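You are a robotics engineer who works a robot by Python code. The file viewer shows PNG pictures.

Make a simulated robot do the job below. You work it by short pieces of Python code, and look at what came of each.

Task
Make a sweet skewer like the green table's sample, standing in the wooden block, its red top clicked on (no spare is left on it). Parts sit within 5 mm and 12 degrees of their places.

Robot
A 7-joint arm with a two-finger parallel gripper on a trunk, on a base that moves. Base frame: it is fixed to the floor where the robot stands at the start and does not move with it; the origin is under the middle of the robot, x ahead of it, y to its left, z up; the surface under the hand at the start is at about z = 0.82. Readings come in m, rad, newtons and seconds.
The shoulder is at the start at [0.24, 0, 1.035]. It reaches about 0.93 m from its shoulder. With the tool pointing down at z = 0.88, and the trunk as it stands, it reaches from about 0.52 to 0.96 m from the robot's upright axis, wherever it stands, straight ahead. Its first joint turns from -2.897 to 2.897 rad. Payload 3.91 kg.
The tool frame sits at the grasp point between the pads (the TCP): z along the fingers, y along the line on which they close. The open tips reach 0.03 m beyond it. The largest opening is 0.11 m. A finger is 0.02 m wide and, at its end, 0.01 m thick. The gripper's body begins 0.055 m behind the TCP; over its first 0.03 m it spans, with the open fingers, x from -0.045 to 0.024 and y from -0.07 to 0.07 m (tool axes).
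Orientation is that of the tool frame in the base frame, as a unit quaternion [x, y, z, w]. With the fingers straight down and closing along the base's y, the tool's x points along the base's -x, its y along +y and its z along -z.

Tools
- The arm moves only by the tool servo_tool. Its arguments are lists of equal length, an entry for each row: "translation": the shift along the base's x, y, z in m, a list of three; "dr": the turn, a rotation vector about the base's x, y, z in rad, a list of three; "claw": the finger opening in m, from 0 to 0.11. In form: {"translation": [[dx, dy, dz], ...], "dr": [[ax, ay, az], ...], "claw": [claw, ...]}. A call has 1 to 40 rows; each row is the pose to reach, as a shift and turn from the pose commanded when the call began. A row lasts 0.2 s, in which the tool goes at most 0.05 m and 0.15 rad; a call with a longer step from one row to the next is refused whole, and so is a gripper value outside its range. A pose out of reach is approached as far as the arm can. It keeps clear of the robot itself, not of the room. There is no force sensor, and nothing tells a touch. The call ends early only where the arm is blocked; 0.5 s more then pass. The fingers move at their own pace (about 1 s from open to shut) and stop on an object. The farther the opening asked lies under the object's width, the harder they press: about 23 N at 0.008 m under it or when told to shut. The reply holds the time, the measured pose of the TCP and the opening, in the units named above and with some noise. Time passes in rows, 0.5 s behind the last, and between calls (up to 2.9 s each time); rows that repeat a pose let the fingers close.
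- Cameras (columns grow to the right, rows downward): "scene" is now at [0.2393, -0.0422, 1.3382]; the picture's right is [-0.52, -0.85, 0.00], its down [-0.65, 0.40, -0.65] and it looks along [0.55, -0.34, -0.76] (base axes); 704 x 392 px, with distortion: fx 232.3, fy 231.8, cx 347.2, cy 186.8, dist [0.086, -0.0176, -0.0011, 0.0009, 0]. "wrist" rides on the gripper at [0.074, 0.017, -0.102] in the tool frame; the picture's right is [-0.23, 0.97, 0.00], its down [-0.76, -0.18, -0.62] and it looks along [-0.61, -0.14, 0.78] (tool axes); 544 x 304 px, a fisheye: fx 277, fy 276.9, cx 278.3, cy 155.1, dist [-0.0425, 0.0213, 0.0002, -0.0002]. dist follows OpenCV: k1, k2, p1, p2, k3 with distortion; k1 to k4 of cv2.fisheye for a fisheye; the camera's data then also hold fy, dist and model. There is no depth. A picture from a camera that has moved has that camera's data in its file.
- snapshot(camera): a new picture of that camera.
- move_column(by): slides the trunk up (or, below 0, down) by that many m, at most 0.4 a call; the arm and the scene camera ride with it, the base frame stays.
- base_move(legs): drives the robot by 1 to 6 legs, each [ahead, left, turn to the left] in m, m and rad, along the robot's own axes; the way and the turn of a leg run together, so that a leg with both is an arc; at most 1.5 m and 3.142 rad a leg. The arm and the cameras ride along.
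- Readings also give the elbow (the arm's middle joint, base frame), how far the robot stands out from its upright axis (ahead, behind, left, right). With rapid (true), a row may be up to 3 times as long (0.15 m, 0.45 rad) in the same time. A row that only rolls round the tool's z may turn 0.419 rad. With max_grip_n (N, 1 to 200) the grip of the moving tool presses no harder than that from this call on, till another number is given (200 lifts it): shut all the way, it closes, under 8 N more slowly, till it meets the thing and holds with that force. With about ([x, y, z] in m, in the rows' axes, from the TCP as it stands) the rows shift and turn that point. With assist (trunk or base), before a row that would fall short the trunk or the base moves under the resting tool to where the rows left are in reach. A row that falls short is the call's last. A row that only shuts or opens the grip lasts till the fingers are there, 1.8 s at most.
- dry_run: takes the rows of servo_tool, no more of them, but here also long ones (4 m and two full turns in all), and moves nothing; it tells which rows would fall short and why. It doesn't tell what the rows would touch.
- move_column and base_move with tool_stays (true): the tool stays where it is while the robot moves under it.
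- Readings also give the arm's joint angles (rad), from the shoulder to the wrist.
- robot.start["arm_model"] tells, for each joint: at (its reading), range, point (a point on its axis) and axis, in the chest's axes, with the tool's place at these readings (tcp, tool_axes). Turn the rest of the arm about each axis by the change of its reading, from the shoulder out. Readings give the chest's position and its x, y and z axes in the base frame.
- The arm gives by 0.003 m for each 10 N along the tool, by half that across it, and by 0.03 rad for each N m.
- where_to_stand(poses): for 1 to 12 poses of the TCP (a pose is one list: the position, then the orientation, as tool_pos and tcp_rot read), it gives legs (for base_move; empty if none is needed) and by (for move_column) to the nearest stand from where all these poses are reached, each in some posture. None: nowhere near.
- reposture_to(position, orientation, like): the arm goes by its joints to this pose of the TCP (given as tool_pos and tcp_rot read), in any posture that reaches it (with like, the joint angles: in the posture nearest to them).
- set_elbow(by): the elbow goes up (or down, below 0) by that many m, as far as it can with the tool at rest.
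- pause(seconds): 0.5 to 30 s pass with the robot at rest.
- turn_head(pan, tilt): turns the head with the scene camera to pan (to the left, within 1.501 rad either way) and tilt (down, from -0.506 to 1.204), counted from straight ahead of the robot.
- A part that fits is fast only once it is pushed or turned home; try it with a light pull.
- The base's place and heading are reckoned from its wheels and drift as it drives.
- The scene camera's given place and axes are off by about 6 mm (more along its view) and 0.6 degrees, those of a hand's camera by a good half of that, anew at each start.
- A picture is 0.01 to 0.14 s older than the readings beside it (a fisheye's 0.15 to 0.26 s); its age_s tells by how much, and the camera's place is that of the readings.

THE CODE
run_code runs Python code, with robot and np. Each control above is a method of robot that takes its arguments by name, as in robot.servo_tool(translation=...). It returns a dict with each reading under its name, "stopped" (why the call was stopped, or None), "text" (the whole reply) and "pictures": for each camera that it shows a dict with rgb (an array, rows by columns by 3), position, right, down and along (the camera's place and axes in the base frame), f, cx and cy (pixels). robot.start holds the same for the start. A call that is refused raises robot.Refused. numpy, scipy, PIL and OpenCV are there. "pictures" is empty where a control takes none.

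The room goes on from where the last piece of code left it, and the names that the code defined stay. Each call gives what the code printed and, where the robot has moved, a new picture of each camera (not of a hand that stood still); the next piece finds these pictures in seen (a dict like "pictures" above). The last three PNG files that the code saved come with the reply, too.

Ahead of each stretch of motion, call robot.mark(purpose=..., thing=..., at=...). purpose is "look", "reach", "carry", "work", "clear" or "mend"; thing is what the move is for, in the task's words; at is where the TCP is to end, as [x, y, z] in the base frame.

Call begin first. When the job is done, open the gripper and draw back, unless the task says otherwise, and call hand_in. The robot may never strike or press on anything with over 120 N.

Request:
begin()

```text
The code runs in /workdir/runs/start0.
clock: 0.0
tool_pos: [0.5466, -0.0997, 1.1745]
tcp_rot: [0.0, 1.0, 0.001, 0.0]
opening: 0.1099
joint angles: [-0.805, 1.997, 0.848, 1.918, 0.855, 2.011, 1.698]
elbow: [0.4799, 0.2104, 1.2035]
trunk travel left (down, up): [-0.55, 0.132]
robot x, y, heading: [0.0029, 0.0006, -0.004]
stands out: [0.591, 0.34, 0.34, 0.34]
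chest position: [0.1396, -0.0003, 1.0339]
chest axes: [[1.0, 0.0, 0.0], [0.0, 1.0, 0.0], [0.0, 0.0, 1.0]]
head pan, tilt: [-0.546, 0.866]
at 0 s; pictures: scene, wrist
```

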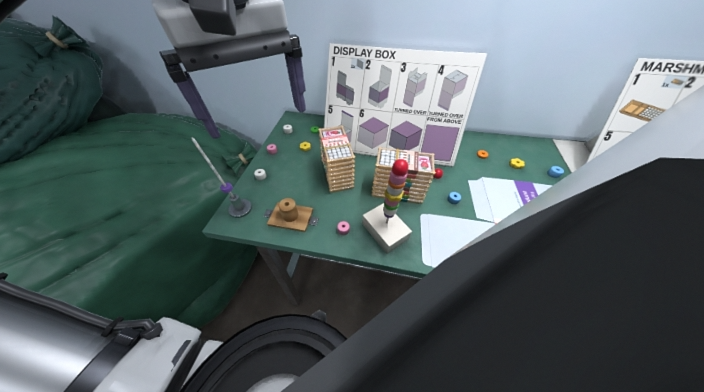

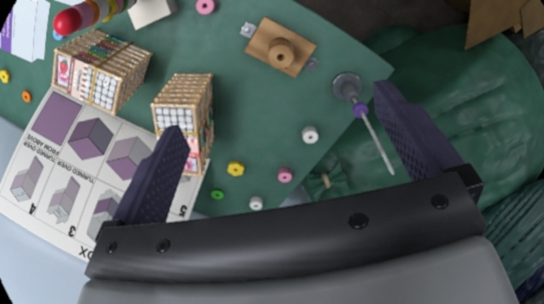

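```python
from PIL import Image
import cv2, json
print(robot.start.keys())
for k,v in robot.start.items():
    if k not in('pictures',): print(k, v)
P=robot.start['pictures']
for c in P:
    print(c,{k:v for k,v in P[c].items() if k!='rgb'})
def up(img,box,s,name):
    im=Image.fromarray(img).crop(box)
    im=im.resize((int(im.width*s),int(im.height*s)),Image.BICUBIC)
    im.save(name)
up(P['scene']['rgb'],(180,100,400,270),6,'a.png')
up(P['scene']['rgb'],(340,120,600,280),5,'b.png')
up(P['wrist']['rgb'],(0,0,544,304),3,'c.png')
```

```text
dict_keys(['stopped', 'text', 'clock', 'tool_pos', 'tcp_rot', 'opening', 'joint angles', 'elbow', 'trunk travel left (down, up)', 'robot x, y, heading', 'stands out', 'chest position', 'chest axes', 'head pan, tilt', 'pictures', 'arm_model'])
stopped None
text clock: 0.0
tool_pos: [0.5466, -0.0997, 1.1745]
tcp_rot: [0.0, 1.0, 0.001, 0.0]
opening: 0.1099
joint angles: [-0.805, 1.997, 0.848, 1.918, 0.855, 2.011, 1.698]
elbow: [0.4799, 0.2104, 1.2035]
trunk travel left (down, up): [-0.55, 0.132]
robot x, y, heading: [0.0029, 0.0006, -0.004]
stands out: [0.591, 0.34, 0.34, 0.34]
chest position: [0.1396, -0.0003, 1.0339]
chest axes: [[1.0, 0.0, 0.0], [0.0, 1.0, 0.0], [0.0, 0.0, 1.0]]
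head pan, tilt: [-0.546, 0.866]
clock 0.0
tool_pos [0.5466, -0.0997, 1.1745]
tcp_rot [0.0, 1.0, 0.001, 0.0]
opening 0.1099
joint angles [-0.805, 1.997, 0.848, 1.918, 0.855, 2.011, 1.698]
elbow [0.4799, 0.2104, 1.2035]
trunk travel left (down, up) [-0.55, 0.132]
robot x, y, heading [0.0029, 0.0006, -0.004]
stands out [0.591, 0.34, 0.34, 0.34]
chest position [0.1396, -0.0003, 1.0339]
chest axes [[1.0, 0.0, 0.0], [0.0, 1.0, 0.0], [0.0, 0.0, 1.0]]
head pan, tilt [-0.546, 0.866]
arm_model {'at': [-0.80372, 1.99701, 0.84858, 1.91759, 0.85573, 2.00992, 1.69855], 'range': [[-2.86234, 2.86234], [-1.15192, 2.16421], [-2.56563, 2.56563], [0.03491, 2.56563], [-2.86234, 2.86234], [-2.00713, 2.00713], [-3.00197, 3.00197]], 'point': [[0.1, 0.0, 0.1], [0.1, 0.0, 0.0], [0.1682, 0.0708, 0.0446], [0.3399, 0.2107, 0.1701], [0.3783, 0.1204, 0.24], [0.4064, -0.0993, 0.3442], [0.4064, -0.0993, 0.2742]], 'axis': [[0.0, 0.0, -1.0], [0.72, -0.694, 0.0], [0.6319, 0.6556, 0.4134], [0.6912, -0.2354, -0.6833], [0.115, -0.8976, 0.4255], [0.9919, 0.127, 0.0], [0.0, -0.0003, -1.0]], 'slides': [False, False, False, False, False, False, False], 'tcp': [0.4064, -0.0994, 0.1392], 'tool_axes': [[-1.0, 0.0004, 0.0], [0.0004, 1.0, -0.0003], [0.0, -0.0003, -1.0]]}
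scene {'position': array([ 0.2393, -0.0422,  1.3382]), 'right': array([-0.52  , -0.8541,  0.    ]), 'down': array([-0.6503,  0.3959, -0.6484]), 'along': array([ 0.5538, -0.3372, -0.7613]), 'f': 232.3, 'cx': 347.2, 'cy': 186.8, 'fy': 231.8, 'dist': array([ 0.086 , -0.0176, -0.0011,  0.0009,  0.    ]), 'model': 'radial', 'age_s': 0.05}
wrist {'position': array([ 0.4736, -0.081 ,  1.277 ]), 'right': array([0.2277, 0.9737, 0.0011]), 'down': array([ 0.7613, -0.1788,  0.6233]), 'along': array([ 0.607 , -0.1411, -0.782 ]), 'f': 277.0, 'cx': 278.3, 'cy': 155.1, 'fy': 276.9, 'dist': array([-0.0425,  0.0213,  0.0002, -0.0002]), 'model': 'fisheye', 'age_s': 0.218}
at 0 s; pictures: a.png, b.png, c.png
```

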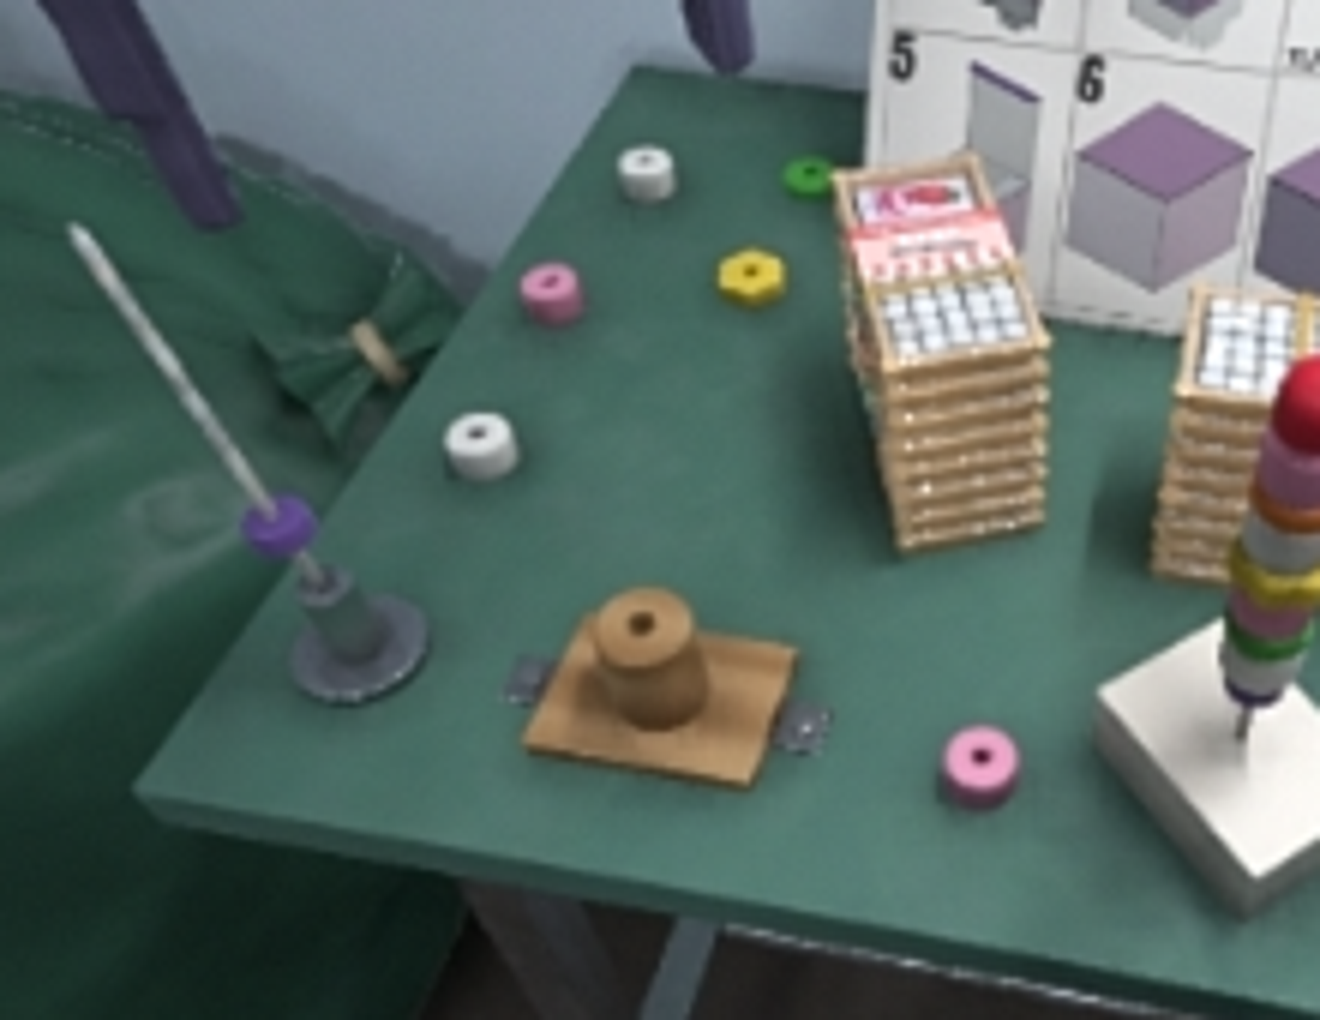

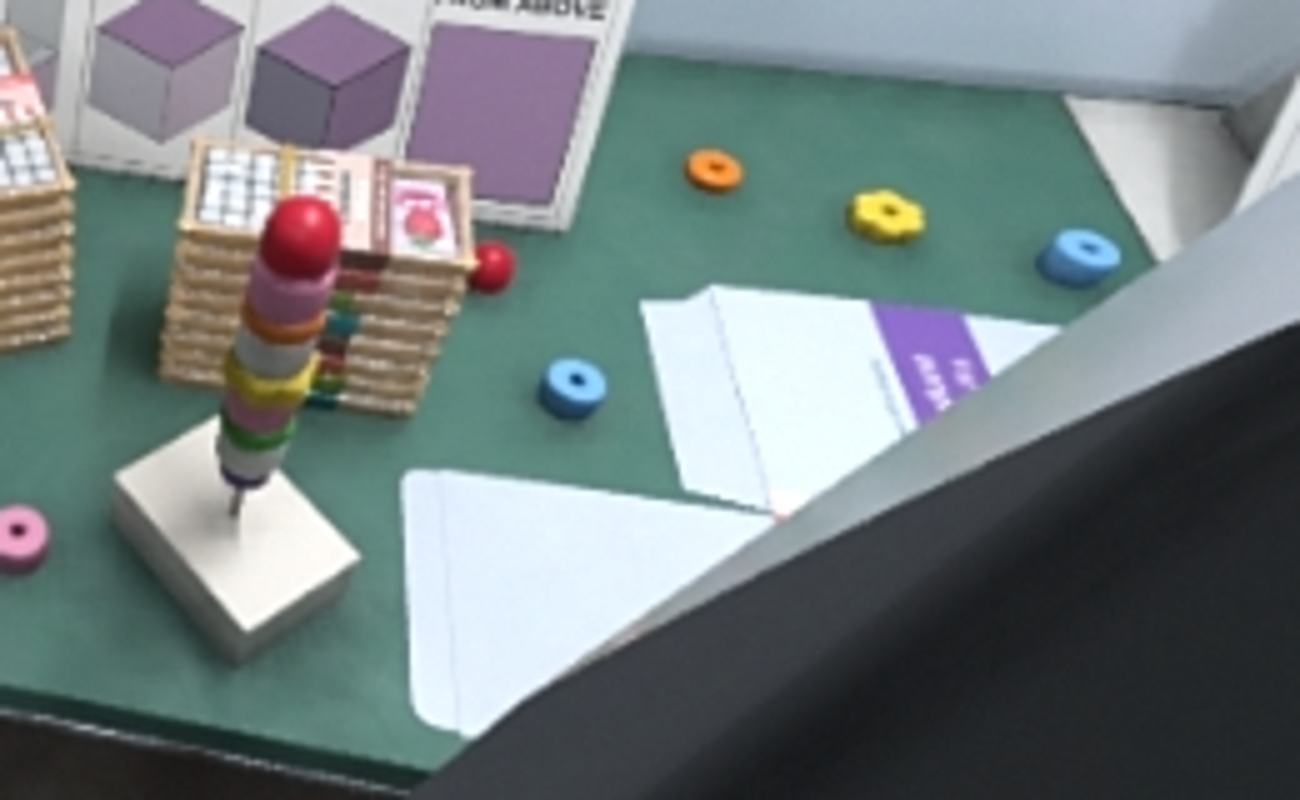

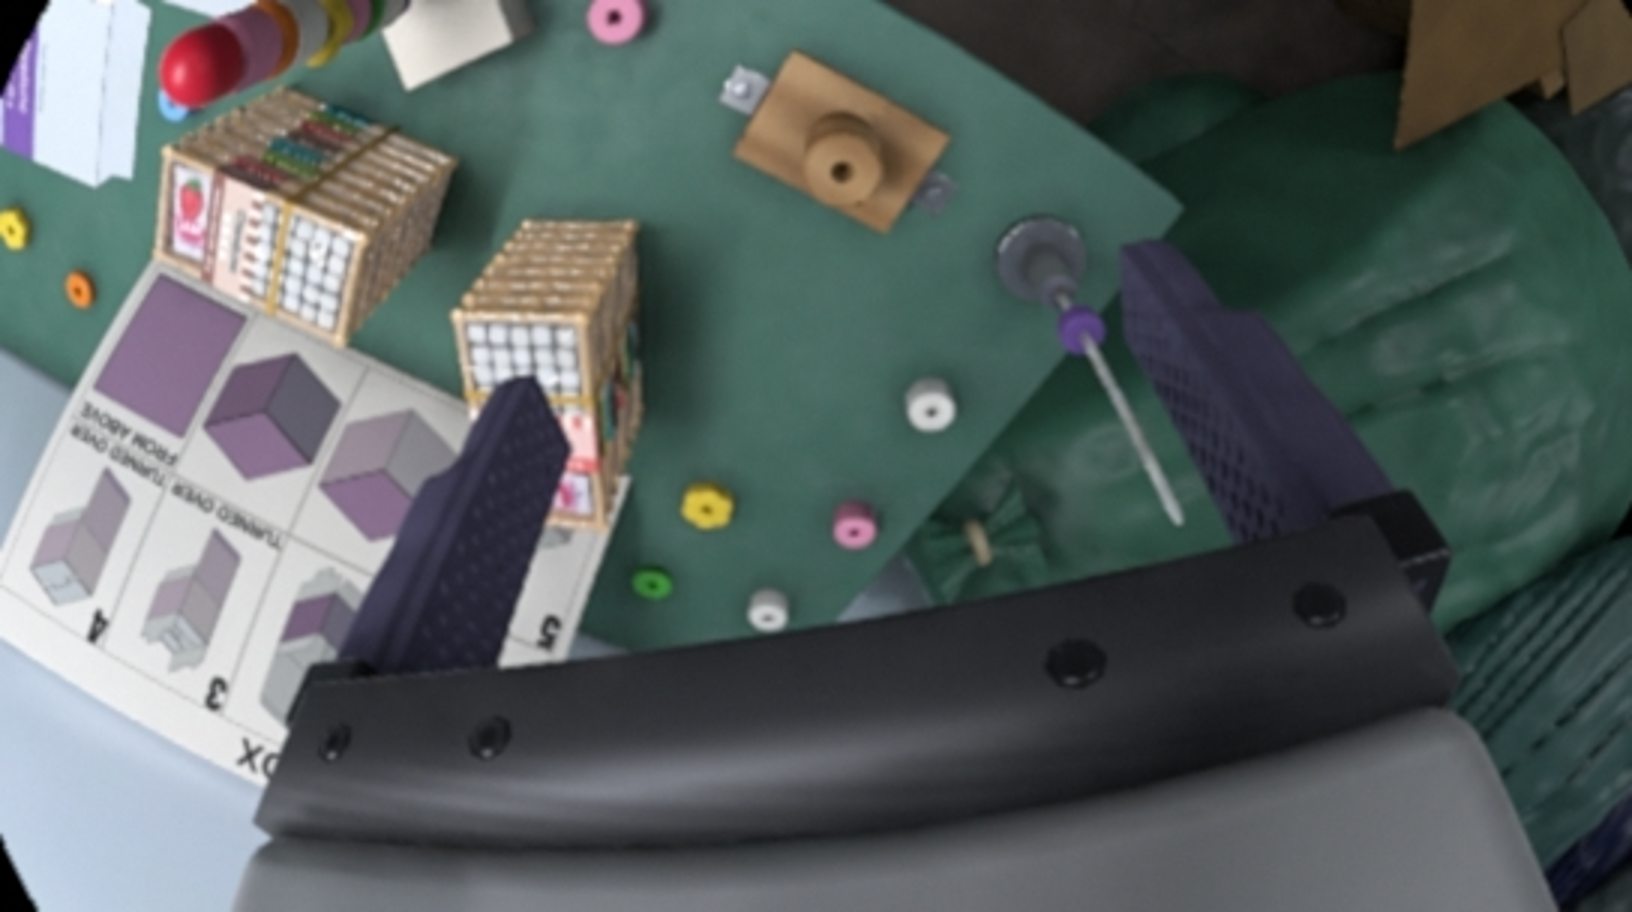

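```python
from scipy.spatial.transform import Rotation as Rot
np.set_printoptions(precision=4,suppress=True)
def Kof(c): return np.array([[c['f'],0,c['cx']],[0,c['fy'],c['cy']],[0,0,1.]])
def Rof(c): return np.stack([c['right'],c['down'],c['along']],1)
def ray(c,u,v):
    p=np.array([[[u,v]]],float)
    if c['model']=='fisheye':
        q=cv2.fisheye.undistortPoints(p,Kof(c),np.array(c['dist'],float).reshape(4,1))
    else:
        q=cv2.undistortPointsIter(p,Kof(c),np.array(c['dist'],float),None,None,(3,100,1e-10))
    d=Rof(c)@np.array([q[0,0,0],q[0,0,1],1.]); return d/np.linalg.norm(d)
def proj(c,X):
    X=np.atleast_2d(np.array(X,float)); Y=(X-c['position'])@Rof(c)
    if c['model']=='fisheye':
        r=np.hypot(Y[:,0],Y[:,1])+1e-12; th=np.arctan2(r,Y[:,2]); k=c['dist']
        td=th*(1+k[0]*th**2+k[1]*th**4+k[2]*th**6+k[3]*th**8)
        return np.stack([c['f']*td*Y[:,0]/r+c['cx'],c['fy']*td*Y[:,1]/r+c['cy']],1)
    x=Y[:,0]/Y[:,2];y=Y[:,1]/Y[:,2];k1,k2,p1,p2,k3=c['dist'];r2=x*x+y*y
    s=1+k1*r2+k2*r2**2+k3*r2**3
    return np.stack([c['f']*(x*s+2*p1*x*y+p2*(r2+2*x*x))+c['cx'],c['fy']*(y*s+p1*(r2+2*y*y)+2*p2*x*y)+c['cy']],1)
def onz(c,u,v,z):
    d=ray(c,u,v); return c['position']+d*(z-c['position'][2])/d[2]
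def tri(obs):
    A=np.zeros((3,3));b=np.zeros(3)
    for c,u,v in obs:
        d=ray(c,u,v);M=np.eye(3)-np.outer(d,d);A+=M;b+=M@c['position']
    X=np.linalg.solve(A,b)
    return X,[ (proj(c,X)[0]-[u,v]).round(1).tolist() for c,u,v in obs]
def snap(cam,n=6):
    L=[robot.snapshot(camera=cam) for i in range(n)]
    cs=[l['pictures'][cam] for l in L]
    c=dict(cs[-1]); c['rgb']=np.clip(np.mean([x['rgb'].astype(float) for x in cs],0)+.5,0,255).astype(np.uint8)
    for k in('position','right','down','along'): c[k]=np.mean([x[k] for x in cs],0)
    c['rd']=L[-1]
    return c
S0=snap('scene');W0=snap('wrist')
print(S0['rd']['text'])
def zoom(img,box,s,name=None,grid=10):
    from PIL import ImageDraw
    im=Image.fromarray(img).crop(box)
    im=im.resize((int(im.width*s),int(im.height*s)),Image.LANCZOS)
    if grid:
        d=ImageDraw.Draw(im)
        for x in range((box[0]//grid+1)*grid,box[2],grid):
            X=(x-box[0]+.5)*s; d.line([X,0,X,8],fill=(255,255,0)); d.text((X-8,9),str(x),fill=(255,255,0))
        for y in range((box[1]//grid+1)*grid,box[3],grid):
            Y=(y-box[1]+.5)*s; d.line([0,Y,8,Y],fill=(255,255,0)); d.text((10,Y-5),str(y),fill=(255,255,0))
    if name: im.save(name)
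    return im
zoom(S0['rgb'],(360,150,450,255),11,'a.png')
zoom(W0['rgb'],(40,0,190,70),10,'b.png')
zoom(S0['rgb'],(0,0,704,392),2,'c.png',grid=50)
```

```text
taken
at 0 s; pictures: a.png, b.png, c.png
```

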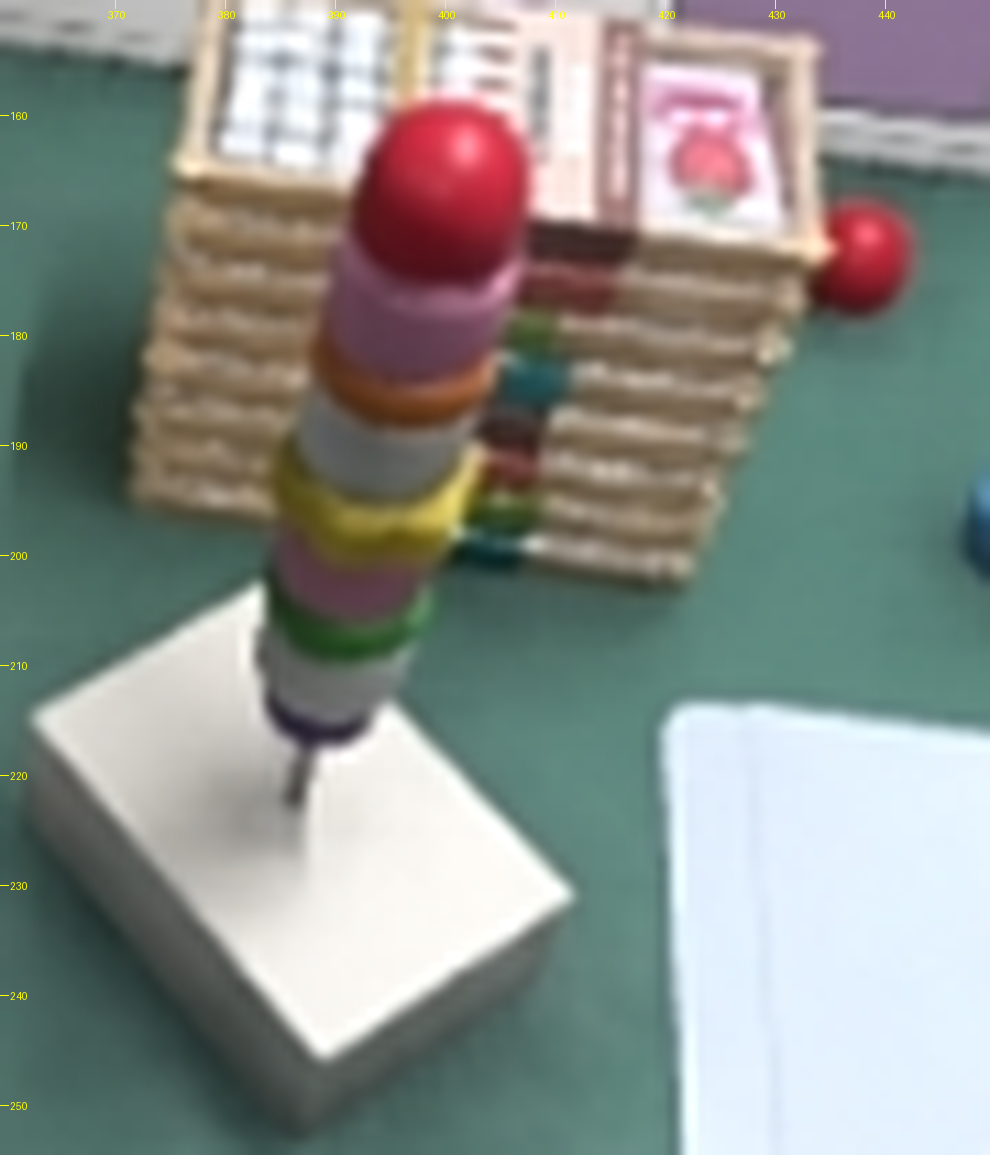

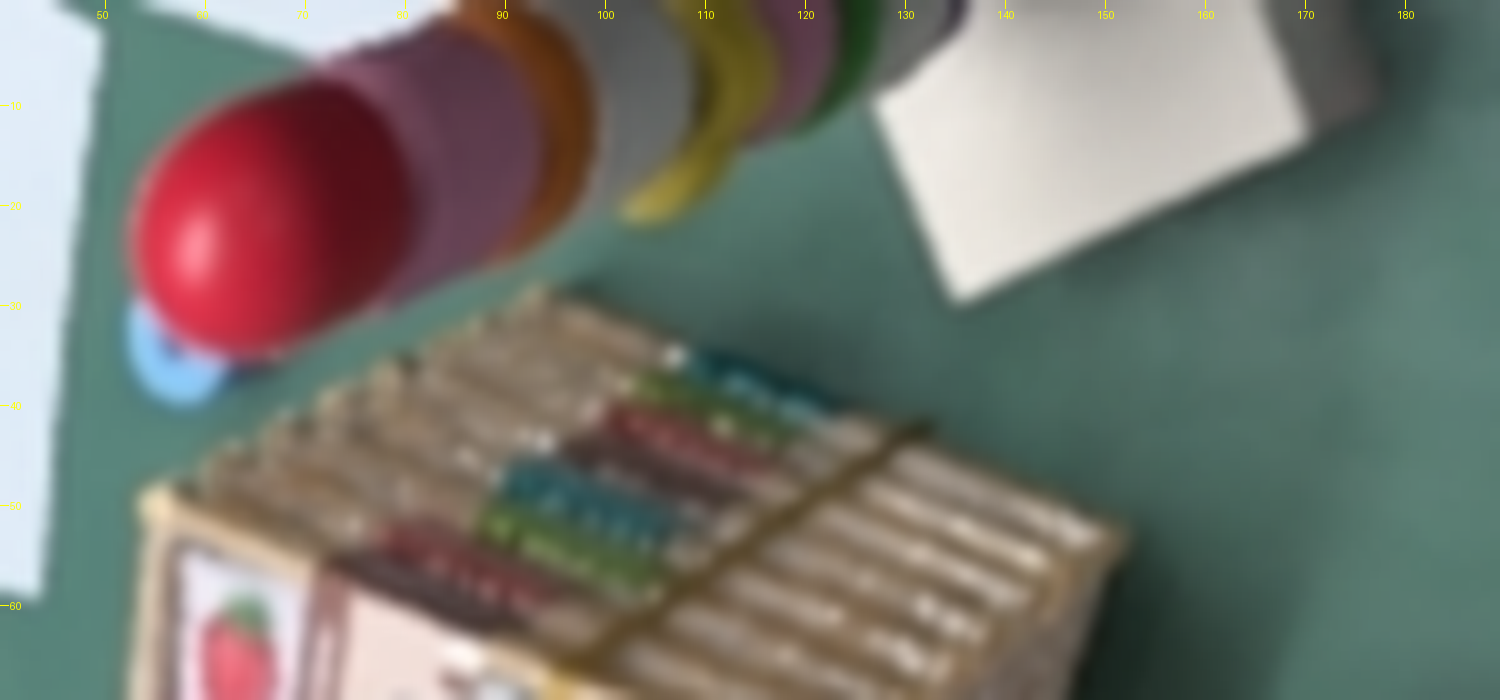

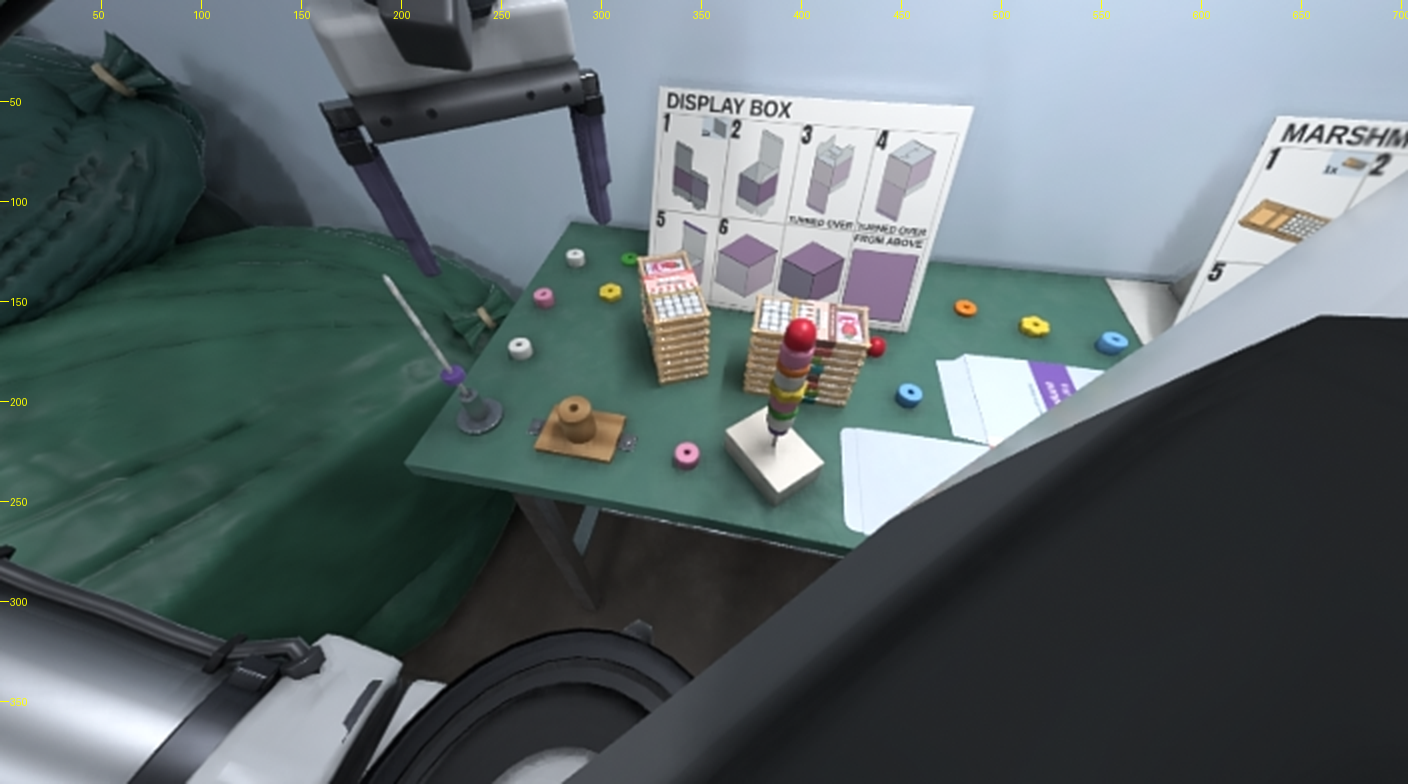

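```python
zoom(S0['rgb'],(185,115,360,245),8,'a.png')
zoom(W0['rgb'],(185,0,410,215),6,'b.png')
zoom(S0['rgb'],(420,135,580,215),9,'c.png')
```

```text
at 0 s; pictures: a.png, b.png, c.png
```

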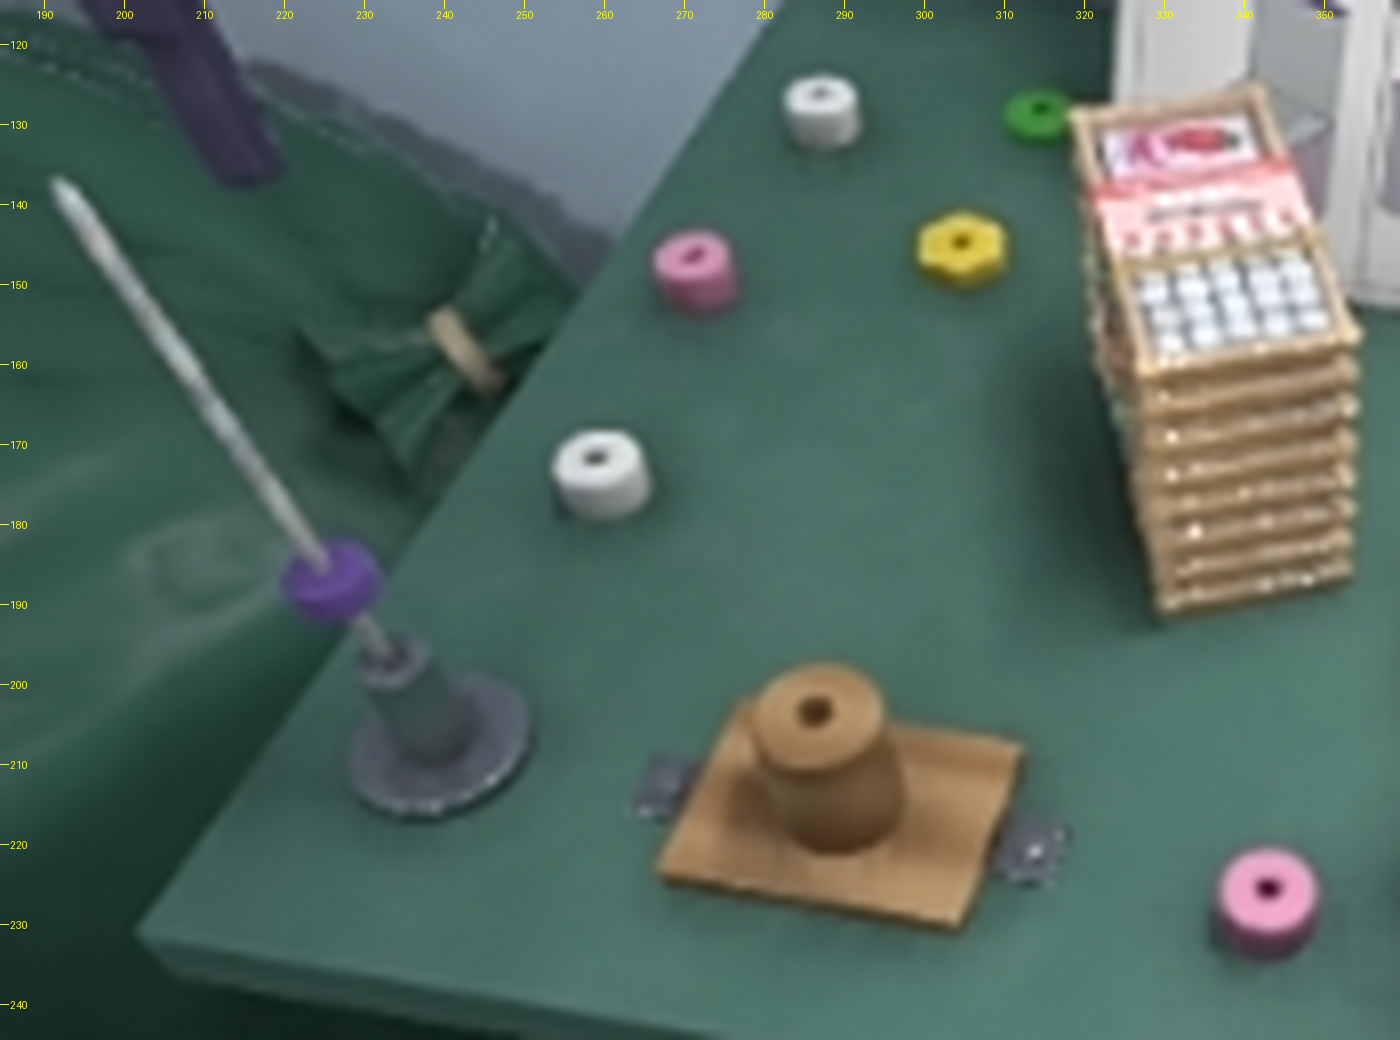

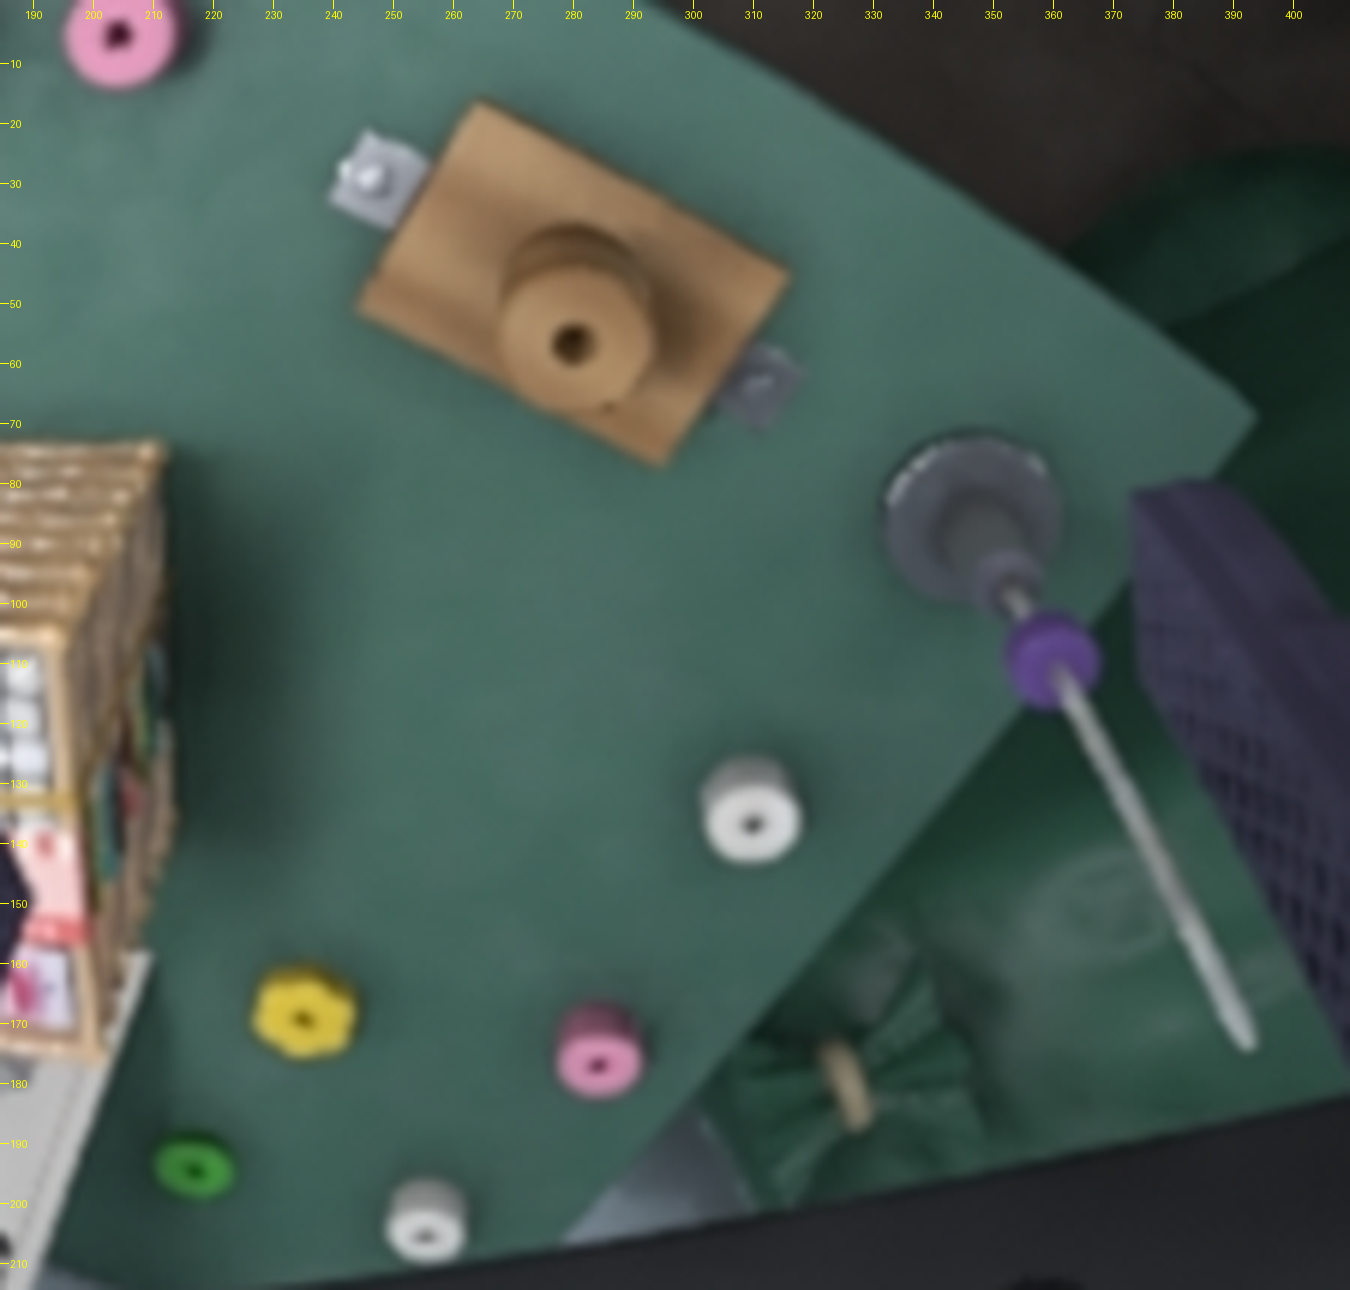

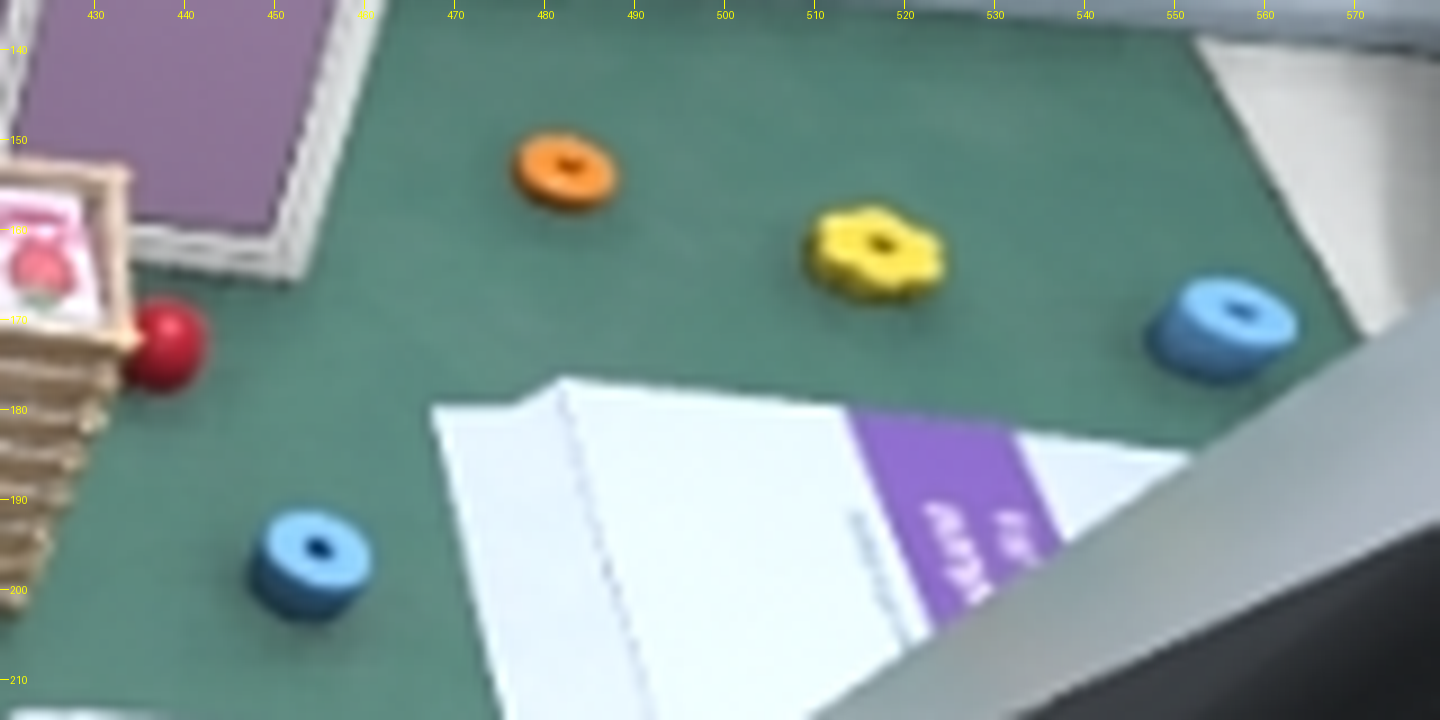

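```python
def px(box,s,X,Y): return (box[0]+X/s-.5, box[1]+Y/s-.5)
sa=lambda X,Y:px((185,115),8,X,Y); wb=lambda X,Y:px((185,0),6,X,Y); sc=lambda X,Y:px((420,135),9,X,Y)
F0={'pinkA':(sa(1268,888),wb(119,35)),'hole':(sa(816,711),wb(573,344)),'whiteA':(sa(596,457),wb(753,824)),
'pinkB':(sa(694,256),wb(598,1064)),'whiteB':(sa(821,93),wb(426,1237)),'yellowA':(sa(962,242),wb(303,1019)),'green':(sa(1040,108),wb(195,1170)),
'tip':(sa(57,181),wb(1249,1046)),'stoptop':(sa(324,568),wb(1059,668)),'holdertop':(sa(389,658),wb(1011,594)),
'tcorner':(sa(137,932),wb(1258,414)),'b1':(sa(658,873),wb(791,274)),'b2':(sa(962,925),wb(479,99)),'b3':(sa(1024,748),wb(356,305)),
'screwR':(sa(1034,850),wb(370,178)),
'orange':(sc(571,166),(80/3-.5,290/3-.5)),'yellowB':(sc(883,244),(10/3-.5,229/3-.5)),
'stackA1':(sa(1142,372),wb(60,636)),'stackA_b':(sa(1162,610),wb(165,446)),
'sblk':(px((360,150),11,262,580),px((40,0),10,958,304)),'sblk2':(px((360,150),11,31,718),px((40,0),10,1310,134)),
'stackB1':(px((360,150),11,830,252),px((40,0),10,145,498)),
'sampletop':(px((360,150),11,447,180),px((40,0),10,240,240)),
}
for k,(a,b) in F0.items():
    X,e=tri([(S0,*a),(W0,*b)]); print(k,X,e)
for k,p,z in [('red',sc(165,345),.835),('blue',sc(319,548),.838),('blue2',sc(1240,311),.838),('cardR',sc(300,280),.82),('tableR',sc(1195,35),.82),('tableBL',(285,111),.82),('cardL',(325,140),.82),('front',(430,275),.82),('cardTL',(330,43),1.0),('cardTR',(487,53),1.0)]:
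    print(k,onz(S0,*p,z))
```

```text
pinkA [ 0.4948 -0.1932  0.8515] [[2.6, -1.7], [4.7, -1.5]]
hole [ 0.5998 -0.0992  0.8847] [[3.3, -1.3], [5.5, -0.8]]
whiteA [ 0.7813 -0.0805  0.8439] [[3.4, -0.9], [4.9, -0.4]]
pinkB [ 0.8564 -0.1476  0.8584] [[3.0, -1.3], [4.7, -1.2]]
whiteB [ 0.8992 -0.2215  0.884 ] [[2.3, -1.8], [4.0, -1.9]]
yellowA [ 0.8051 -0.2378  0.8659] [[2.3, -1.9], [4.1, -2.1]]
green [ 0.8522 -0.2951  0.8793] [[1.7, -1.9], [3.2, -2.2]]
tip [0.7319 0.0172 1.0324] [[3.9, 0.9], [4.3, 1.7]]
stoptop [0.7087 0.0081 0.9035] [[3.8, -0.2], [4.8, 0.7]]
holdertop [0.709  0.0057 0.858 ] [[3.6, -0.4], [4.6, 0.5]]
tcorner [0.6877 0.1044 0.8059] [[3.8, -0.2], [3.9, 0.9]]
b1 [ 0.6112 -0.0395  0.8261] [[3.3, -0.9], [4.7, -0.2]]
b2 [ 0.5414 -0.1115  0.8325] [[2.8, -1.3], [4.6, -0.8]]
b3 [ 0.5884 -0.1566  0.8383] [[2.8, -1.6], [5.0, -1.3]]
screwR [ 0.5556 -0.1439  0.8313] [[3.1, -1.7], [5.3, -1.3]]
orange [ 0.4935 -0.6796  0.8578] [[0.9, -1.3], [1.3, -1.3]]
yellowB [ 0.4153 -0.718   0.8657] [[1.2, -1.6], [1.4, -1.5]]
stackA1 [ 0.6095 -0.2189  0.9612] [[2.4, -2.1], [5.1, -2.5]]
stackA_b [ 0.6108 -0.2194  0.8473] [[2.2, -1.6], [4.2, -1.6]]
sblk [ 0.4885 -0.3053  0.8766] [[2.2, -2.1], [4.3, -2.3]]
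sblk2 [ 0.4863 -0.2416  0.8715] [[2.3, -1.8], [4.3, -1.8]]
stackB1 [ 0.4504 -0.404   0.962 ] [[1.5, -2.0], [2.8, -2.3]]
sampletop [ 0.4403 -0.2761  1.0572] [[2.2, -2.8], [5.0, -3.6]]
red [ 0.5123 -0.5221  0.835 ]
blue [ 0.4261 -0.4957  0.838 ]
blue2 [ 0.348  -0.8097  0.838 ]
cardR [ 0.5192 -0.5978  0.82  ]
tableR [ 0.4417 -0.9656  0.82  ]
tableBL [ 1.084  -0.2666  0.82  ]
cardL [ 0.8421 -0.3177  0.82  ]
front [ 0.3064 -0.294   0.82  ]
cardTL [ 1.1346 -0.5103  1.    ]
cardTR [ 0.7512 -0.9138  1.    ]
at 0 s; pictures: none, as the robot has not moved
```

```python
def tf(rd):
    return np.array(rd['tool_pos']),Rot.from_quat(rd['tcp_rot']).as_matrix()
p0,R0=tf(robot.start)
print(S0['rd'].keys())
print(R0.T@(W0['position']-p0), R0.T@Rof(W0))
from PIL import ImageDraw
def overlay(c,pts,box,s,name=None,lines=(),grid=10,gamma=1.0):
    img=c['rgb'] if gamma==1 else (255*(c['rgb']/255.)**gamma).astype(np.uint8)
    im=zoom(img,box,s,None,grid); d=ImageDraw.Draw(im)
    T=lambda q:((q[0]-box[0]+.5)*s,(q[1]-box[1]+.5)*s)
    if len(pts):
        for q in proj(c,pts):
            x,y=T(q); d.ellipse([x-2,y-2,x+2,y+2],outline=(255,0,0))
    for L in lines:
        d.line([T(q) for q in proj(c,L)],fill=(0,255,255))
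    if name: im.save(name)
    return im
def tiprect(p,R,op):
    out=[]
    for sg in(1,-1):
        out.append(np.array([p+R@np.array([x,sg*(op/2+y),.03]) for x,y in[(-.01,0),(.01,0),(.01,.01),(-.01,.01),(-.01,0)]]))
    return out
overlay(S0,[],(150,30,330,150),8,'a.png',tiprect(p0,R0,.11),gamma=.6)
overlay(W0,[],(90,60,500,250),4,'b.png',tiprect(p0,R0,.11),gamma=.6,grid=20)
L=[robot.snapshot(camera='wrist')['pictures']['wrist']['position'] for i in range(8)]
print(np.std(L,0))
```

```text
dict_keys(['stopped', 'text', 'taken', 'pictures'])
[ 0.073   0.0189 -0.1025] [[-0.2277 -0.7613 -0.607 ]
 [ 0.9737 -0.1776 -0.1427]
 [ 0.0008 -0.6237  0.7817]]
[0. 0. 0.]
at 0 s; pictures: a.png, b.png
```

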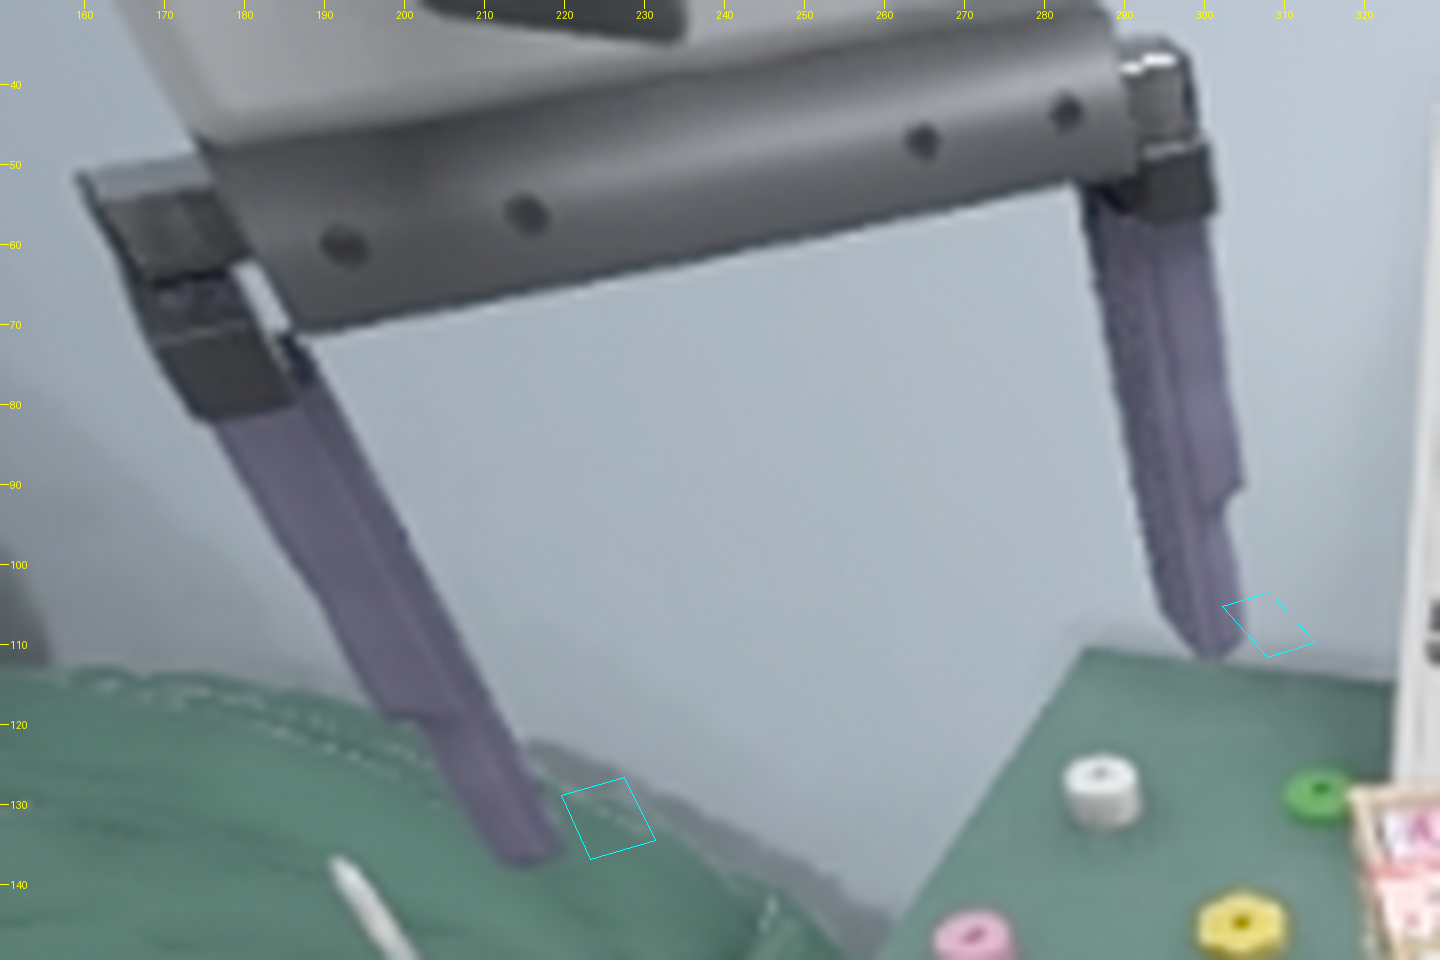

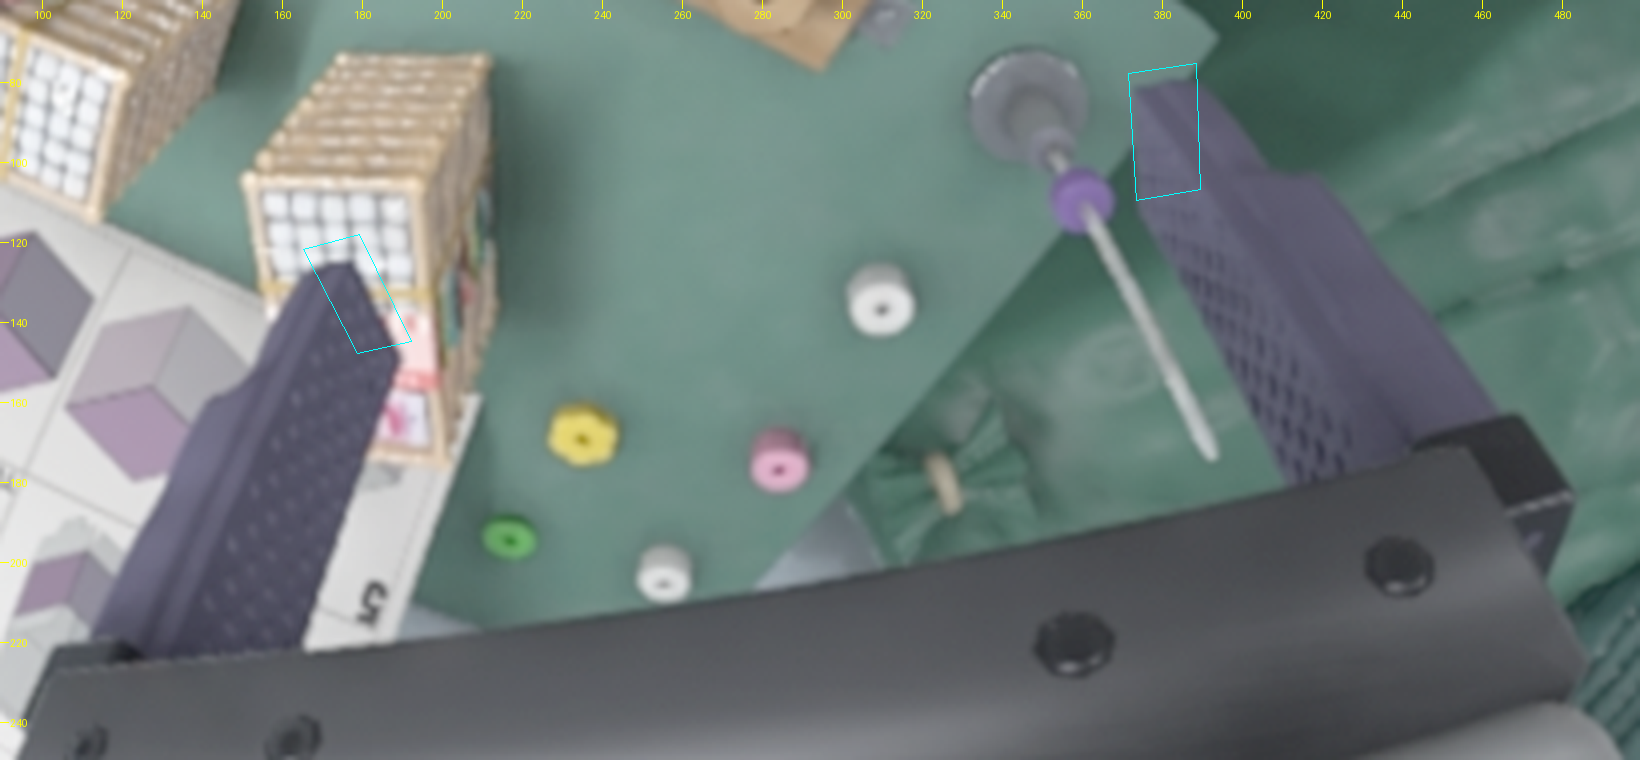

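```python
from scipy.optimize import least_squares
def corr(c,x):
    # x: translation (3, camera axes), rotation vector (3, camera axes)
    R=Rof(c); d=dict(c); d['position']=np.array(c['position'])+R@x[:3]
    R2=R@Rot.from_rotvec(x[3:6]).as_matrix(); d['right'],d['down'],d['along']=R2[:,0],R2[:,1],R2[:,2]
    return d
s2=lambda X,Y:px((150,30),8,X,Y); w2=lambda X,Y:px((90,60),4,X,Y)
screws=[(s2(344,246),w2(1400,566),1,0),(s2(527,215),w2(1074,644),1,1),(s2(923,142),w2(292,741),-1,1),(s2(1066,111),w2(86,747),-1,0)]
# finger tip corners (x,y,z in tool)
tipsW=[(w2(1135,90),(1,1)),(w2(1138,205),(-1,1)),(w2(352,263),(1,-1)),(w2(399,357),(-1,-1))]
tipsS=[(s2(540,866),(1,1)),(s2(1201,659),(1,-1))]
names=[k for k in F0 if k not in('sampletop','stackA_b','stackB1','stackA1')]
def res(v):
    xs,xw=v[:6],v[6:12]; sx,sz,y0,y1,hw,zt=v[12:18]; X=v[18:].reshape(-1,3)
    cs,cw=corr(S0,xs),corr(W0,xw); r=[]
    for k,Xi in zip(names,X):
        r+=list((proj(cs,Xi)[0]-F0[k][0])/.35)+list((proj(cw,Xi)[0]-F0[k][1])/.35)
    for a,b,sg,i in screws:
        Xi=p0+R0@np.array([sx,sg*(y0,y1)[i],sz]); r+=list((proj(cs,Xi)[0]-a)/.5)+list((proj(cw,Xi)[0]-b)/.7)
    for b,(i,j) in tipsW: r+=list((proj(cw,p0+R0@np.array([i*hw,j*.055,zt]))[0]-b)/1.)
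    for b,(i,j) in tipsS: r+=list((proj(cs,p0+R0@np.array([i*hw,j*.055,zt]))[0]-b)/2.)
    D=dict(zip(names,X))
    r+=[(hw-.01)/.001,(zt-.03)/.001]
    r+=[(D['whiteA'][2]-D['whiteB'][2])/.0005,(D['pinkA'][2]-D['pinkB'][2])/.0005,(D['yellowA'][2]-D['yellowB'][2])/.0005,(D['green'][2]-D['orange'][2])/.001,(D['whiteA'][2]-D['pinkA'][2])/.001,(D['b1'][2]-D['b2'][2])/.0005,(D['b1'][2]-D['b3'][2])/.0005,(D['tcorner'][2]-.82)/.005]
    r+=list(xs[:3]/[.006,.006,.01])+list(xs[3:]/.0105)+list(xw[:3]/.0035)+list(xw[3:]/.006)
    return np.array(r)
v0=np.r_[np.zeros(12),.02,-.065,.05,.03,.01,.03,np.concatenate([tri([(S0,*F0[k][0]),(W0,*F0[k][1])])[0] for k in names])]
sol=least_squares(res,v0,loss='soft_l1',f_scale=2);v=sol.x
print(sol.cost,v[:6],v[6:12],v[12:18])
XS,XW=v[:6].copy(),v[6:12].copy()
cs,cw=corr(S0,XS),corr(W0,XW)
for k,(a,b) in F0.items():
    X,e=tri([(cs,*a),(cw,*b)]); print(k,X,e)
print(res(v)[4*len(names):].round(1))
```

```text
14.21250032305608 [ 0.0052 -0.0026  0.0042 -0.0038  0.0137  0.0121] [-0.0003 -0.0023  0.003   0.0016  0.0034  0.0072] [ 0.0219 -0.0618  0.0456  0.025   0.0089  0.0298]
pinkA [ 0.4946 -0.1997  0.8405] [[0.1, -0.0], [0.1, -0.1]]
hole [ 0.5993 -0.105   0.8805] [[0.1, -0.0], [0.2, -0.1]]
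whiteA [ 0.7789 -0.088   0.8419] [[0.1, -0.0], [0.1, -0.0]]
pinkB [ 0.87   -0.1588  0.8399] [[0.1, -0.0], [0.1, -0.0]]
whiteB [ 0.9459 -0.2458  0.8398] [[-0.0, 0.0], [-0.1, 0.0]]
yellowA [ 0.8315 -0.2577  0.8316] [[0.1, -0.0], [0.1, -0.1]]
green [ 0.8988 -0.3282  0.8298] [[-0.1, 0.1], [-0.2, 0.1]]
tip [0.7062 0.0035 1.0495] [[-0.2, -0.1], [-0.2, -0.1]]
stoptop [ 0.6977 -0.0013  0.9139] [[-0.0, -0.0], [-0.1, -0.0]]
holdertop [ 0.6999 -0.0031  0.8671] [[-0.1, 0.0], [-0.1, -0.1]]
tcorner [0.6774 0.0919 0.8212] [[0.0, -0.0], [0.0, -0.0]]
b1 [ 0.6086 -0.0453  0.8274] [[-0.0, 0.0], [-0.1, -0.0]]
b2 [ 0.5409 -0.1166  0.8273] [[-0.2, 0.1], [-0.3, 0.0]]
b3 [ 0.5897 -0.1634  0.828 ] [[0.1, -0.1], [0.2, -0.1]]
screwR [ 0.5561 -0.1499  0.8223] [[0.3, -0.2], [0.6, -0.1]]
orange [ 0.4937 -0.7239  0.8235] [[-0.3, 0.3], [-0.3, 0.3]]
yellowB [ 0.4099 -0.7614  0.8336] [[-0.1, 0.1], [-0.1, 0.1]]
stackA1 [ 0.6158 -0.2309  0.9442] [[0.1, -0.1], [0.2, -0.1]]
stackA_b [ 0.6148 -0.2294  0.8307] [[-0.2, 0.1], [-0.3, 0.1]]
sblk [ 0.4887 -0.3176  0.8588] [[0.3, -0.2], [0.5, -0.3]]
sblk2 [ 0.4862 -0.2501  0.8578] [[0.0, -0.0], [0.0, -0.0]]
stackB1 [ 0.4488 -0.4216  0.9444] [[-0.0, 0.0], [-0.1, 0.0]]
sampletop [ 0.4388 -0.2867  1.0466] [[0.3, -0.3], [0.6, -0.4]]
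[-0.4  0.2 -0.3  0.3 -0.2 -0.1 -0.1 -0.3 -0.3 -0.1 -0.   0.1  0.2  0.6
 -0.3  0.2 -0.2  0.4  0.9  0.4  0.1 -1.   0.4 -0.4  1.6 -1.2 -0.2 -0.3
 -1.1 -0.2  0.   0.  -0.   0.1  0.   0.  -0.   0.1  0.9 -0.4  0.4 -0.4
  1.3  1.1 -0.1 -0.6  0.9  0.3  0.6  1.2]
at 0 s; pictures: none, as the robot has not moved
```

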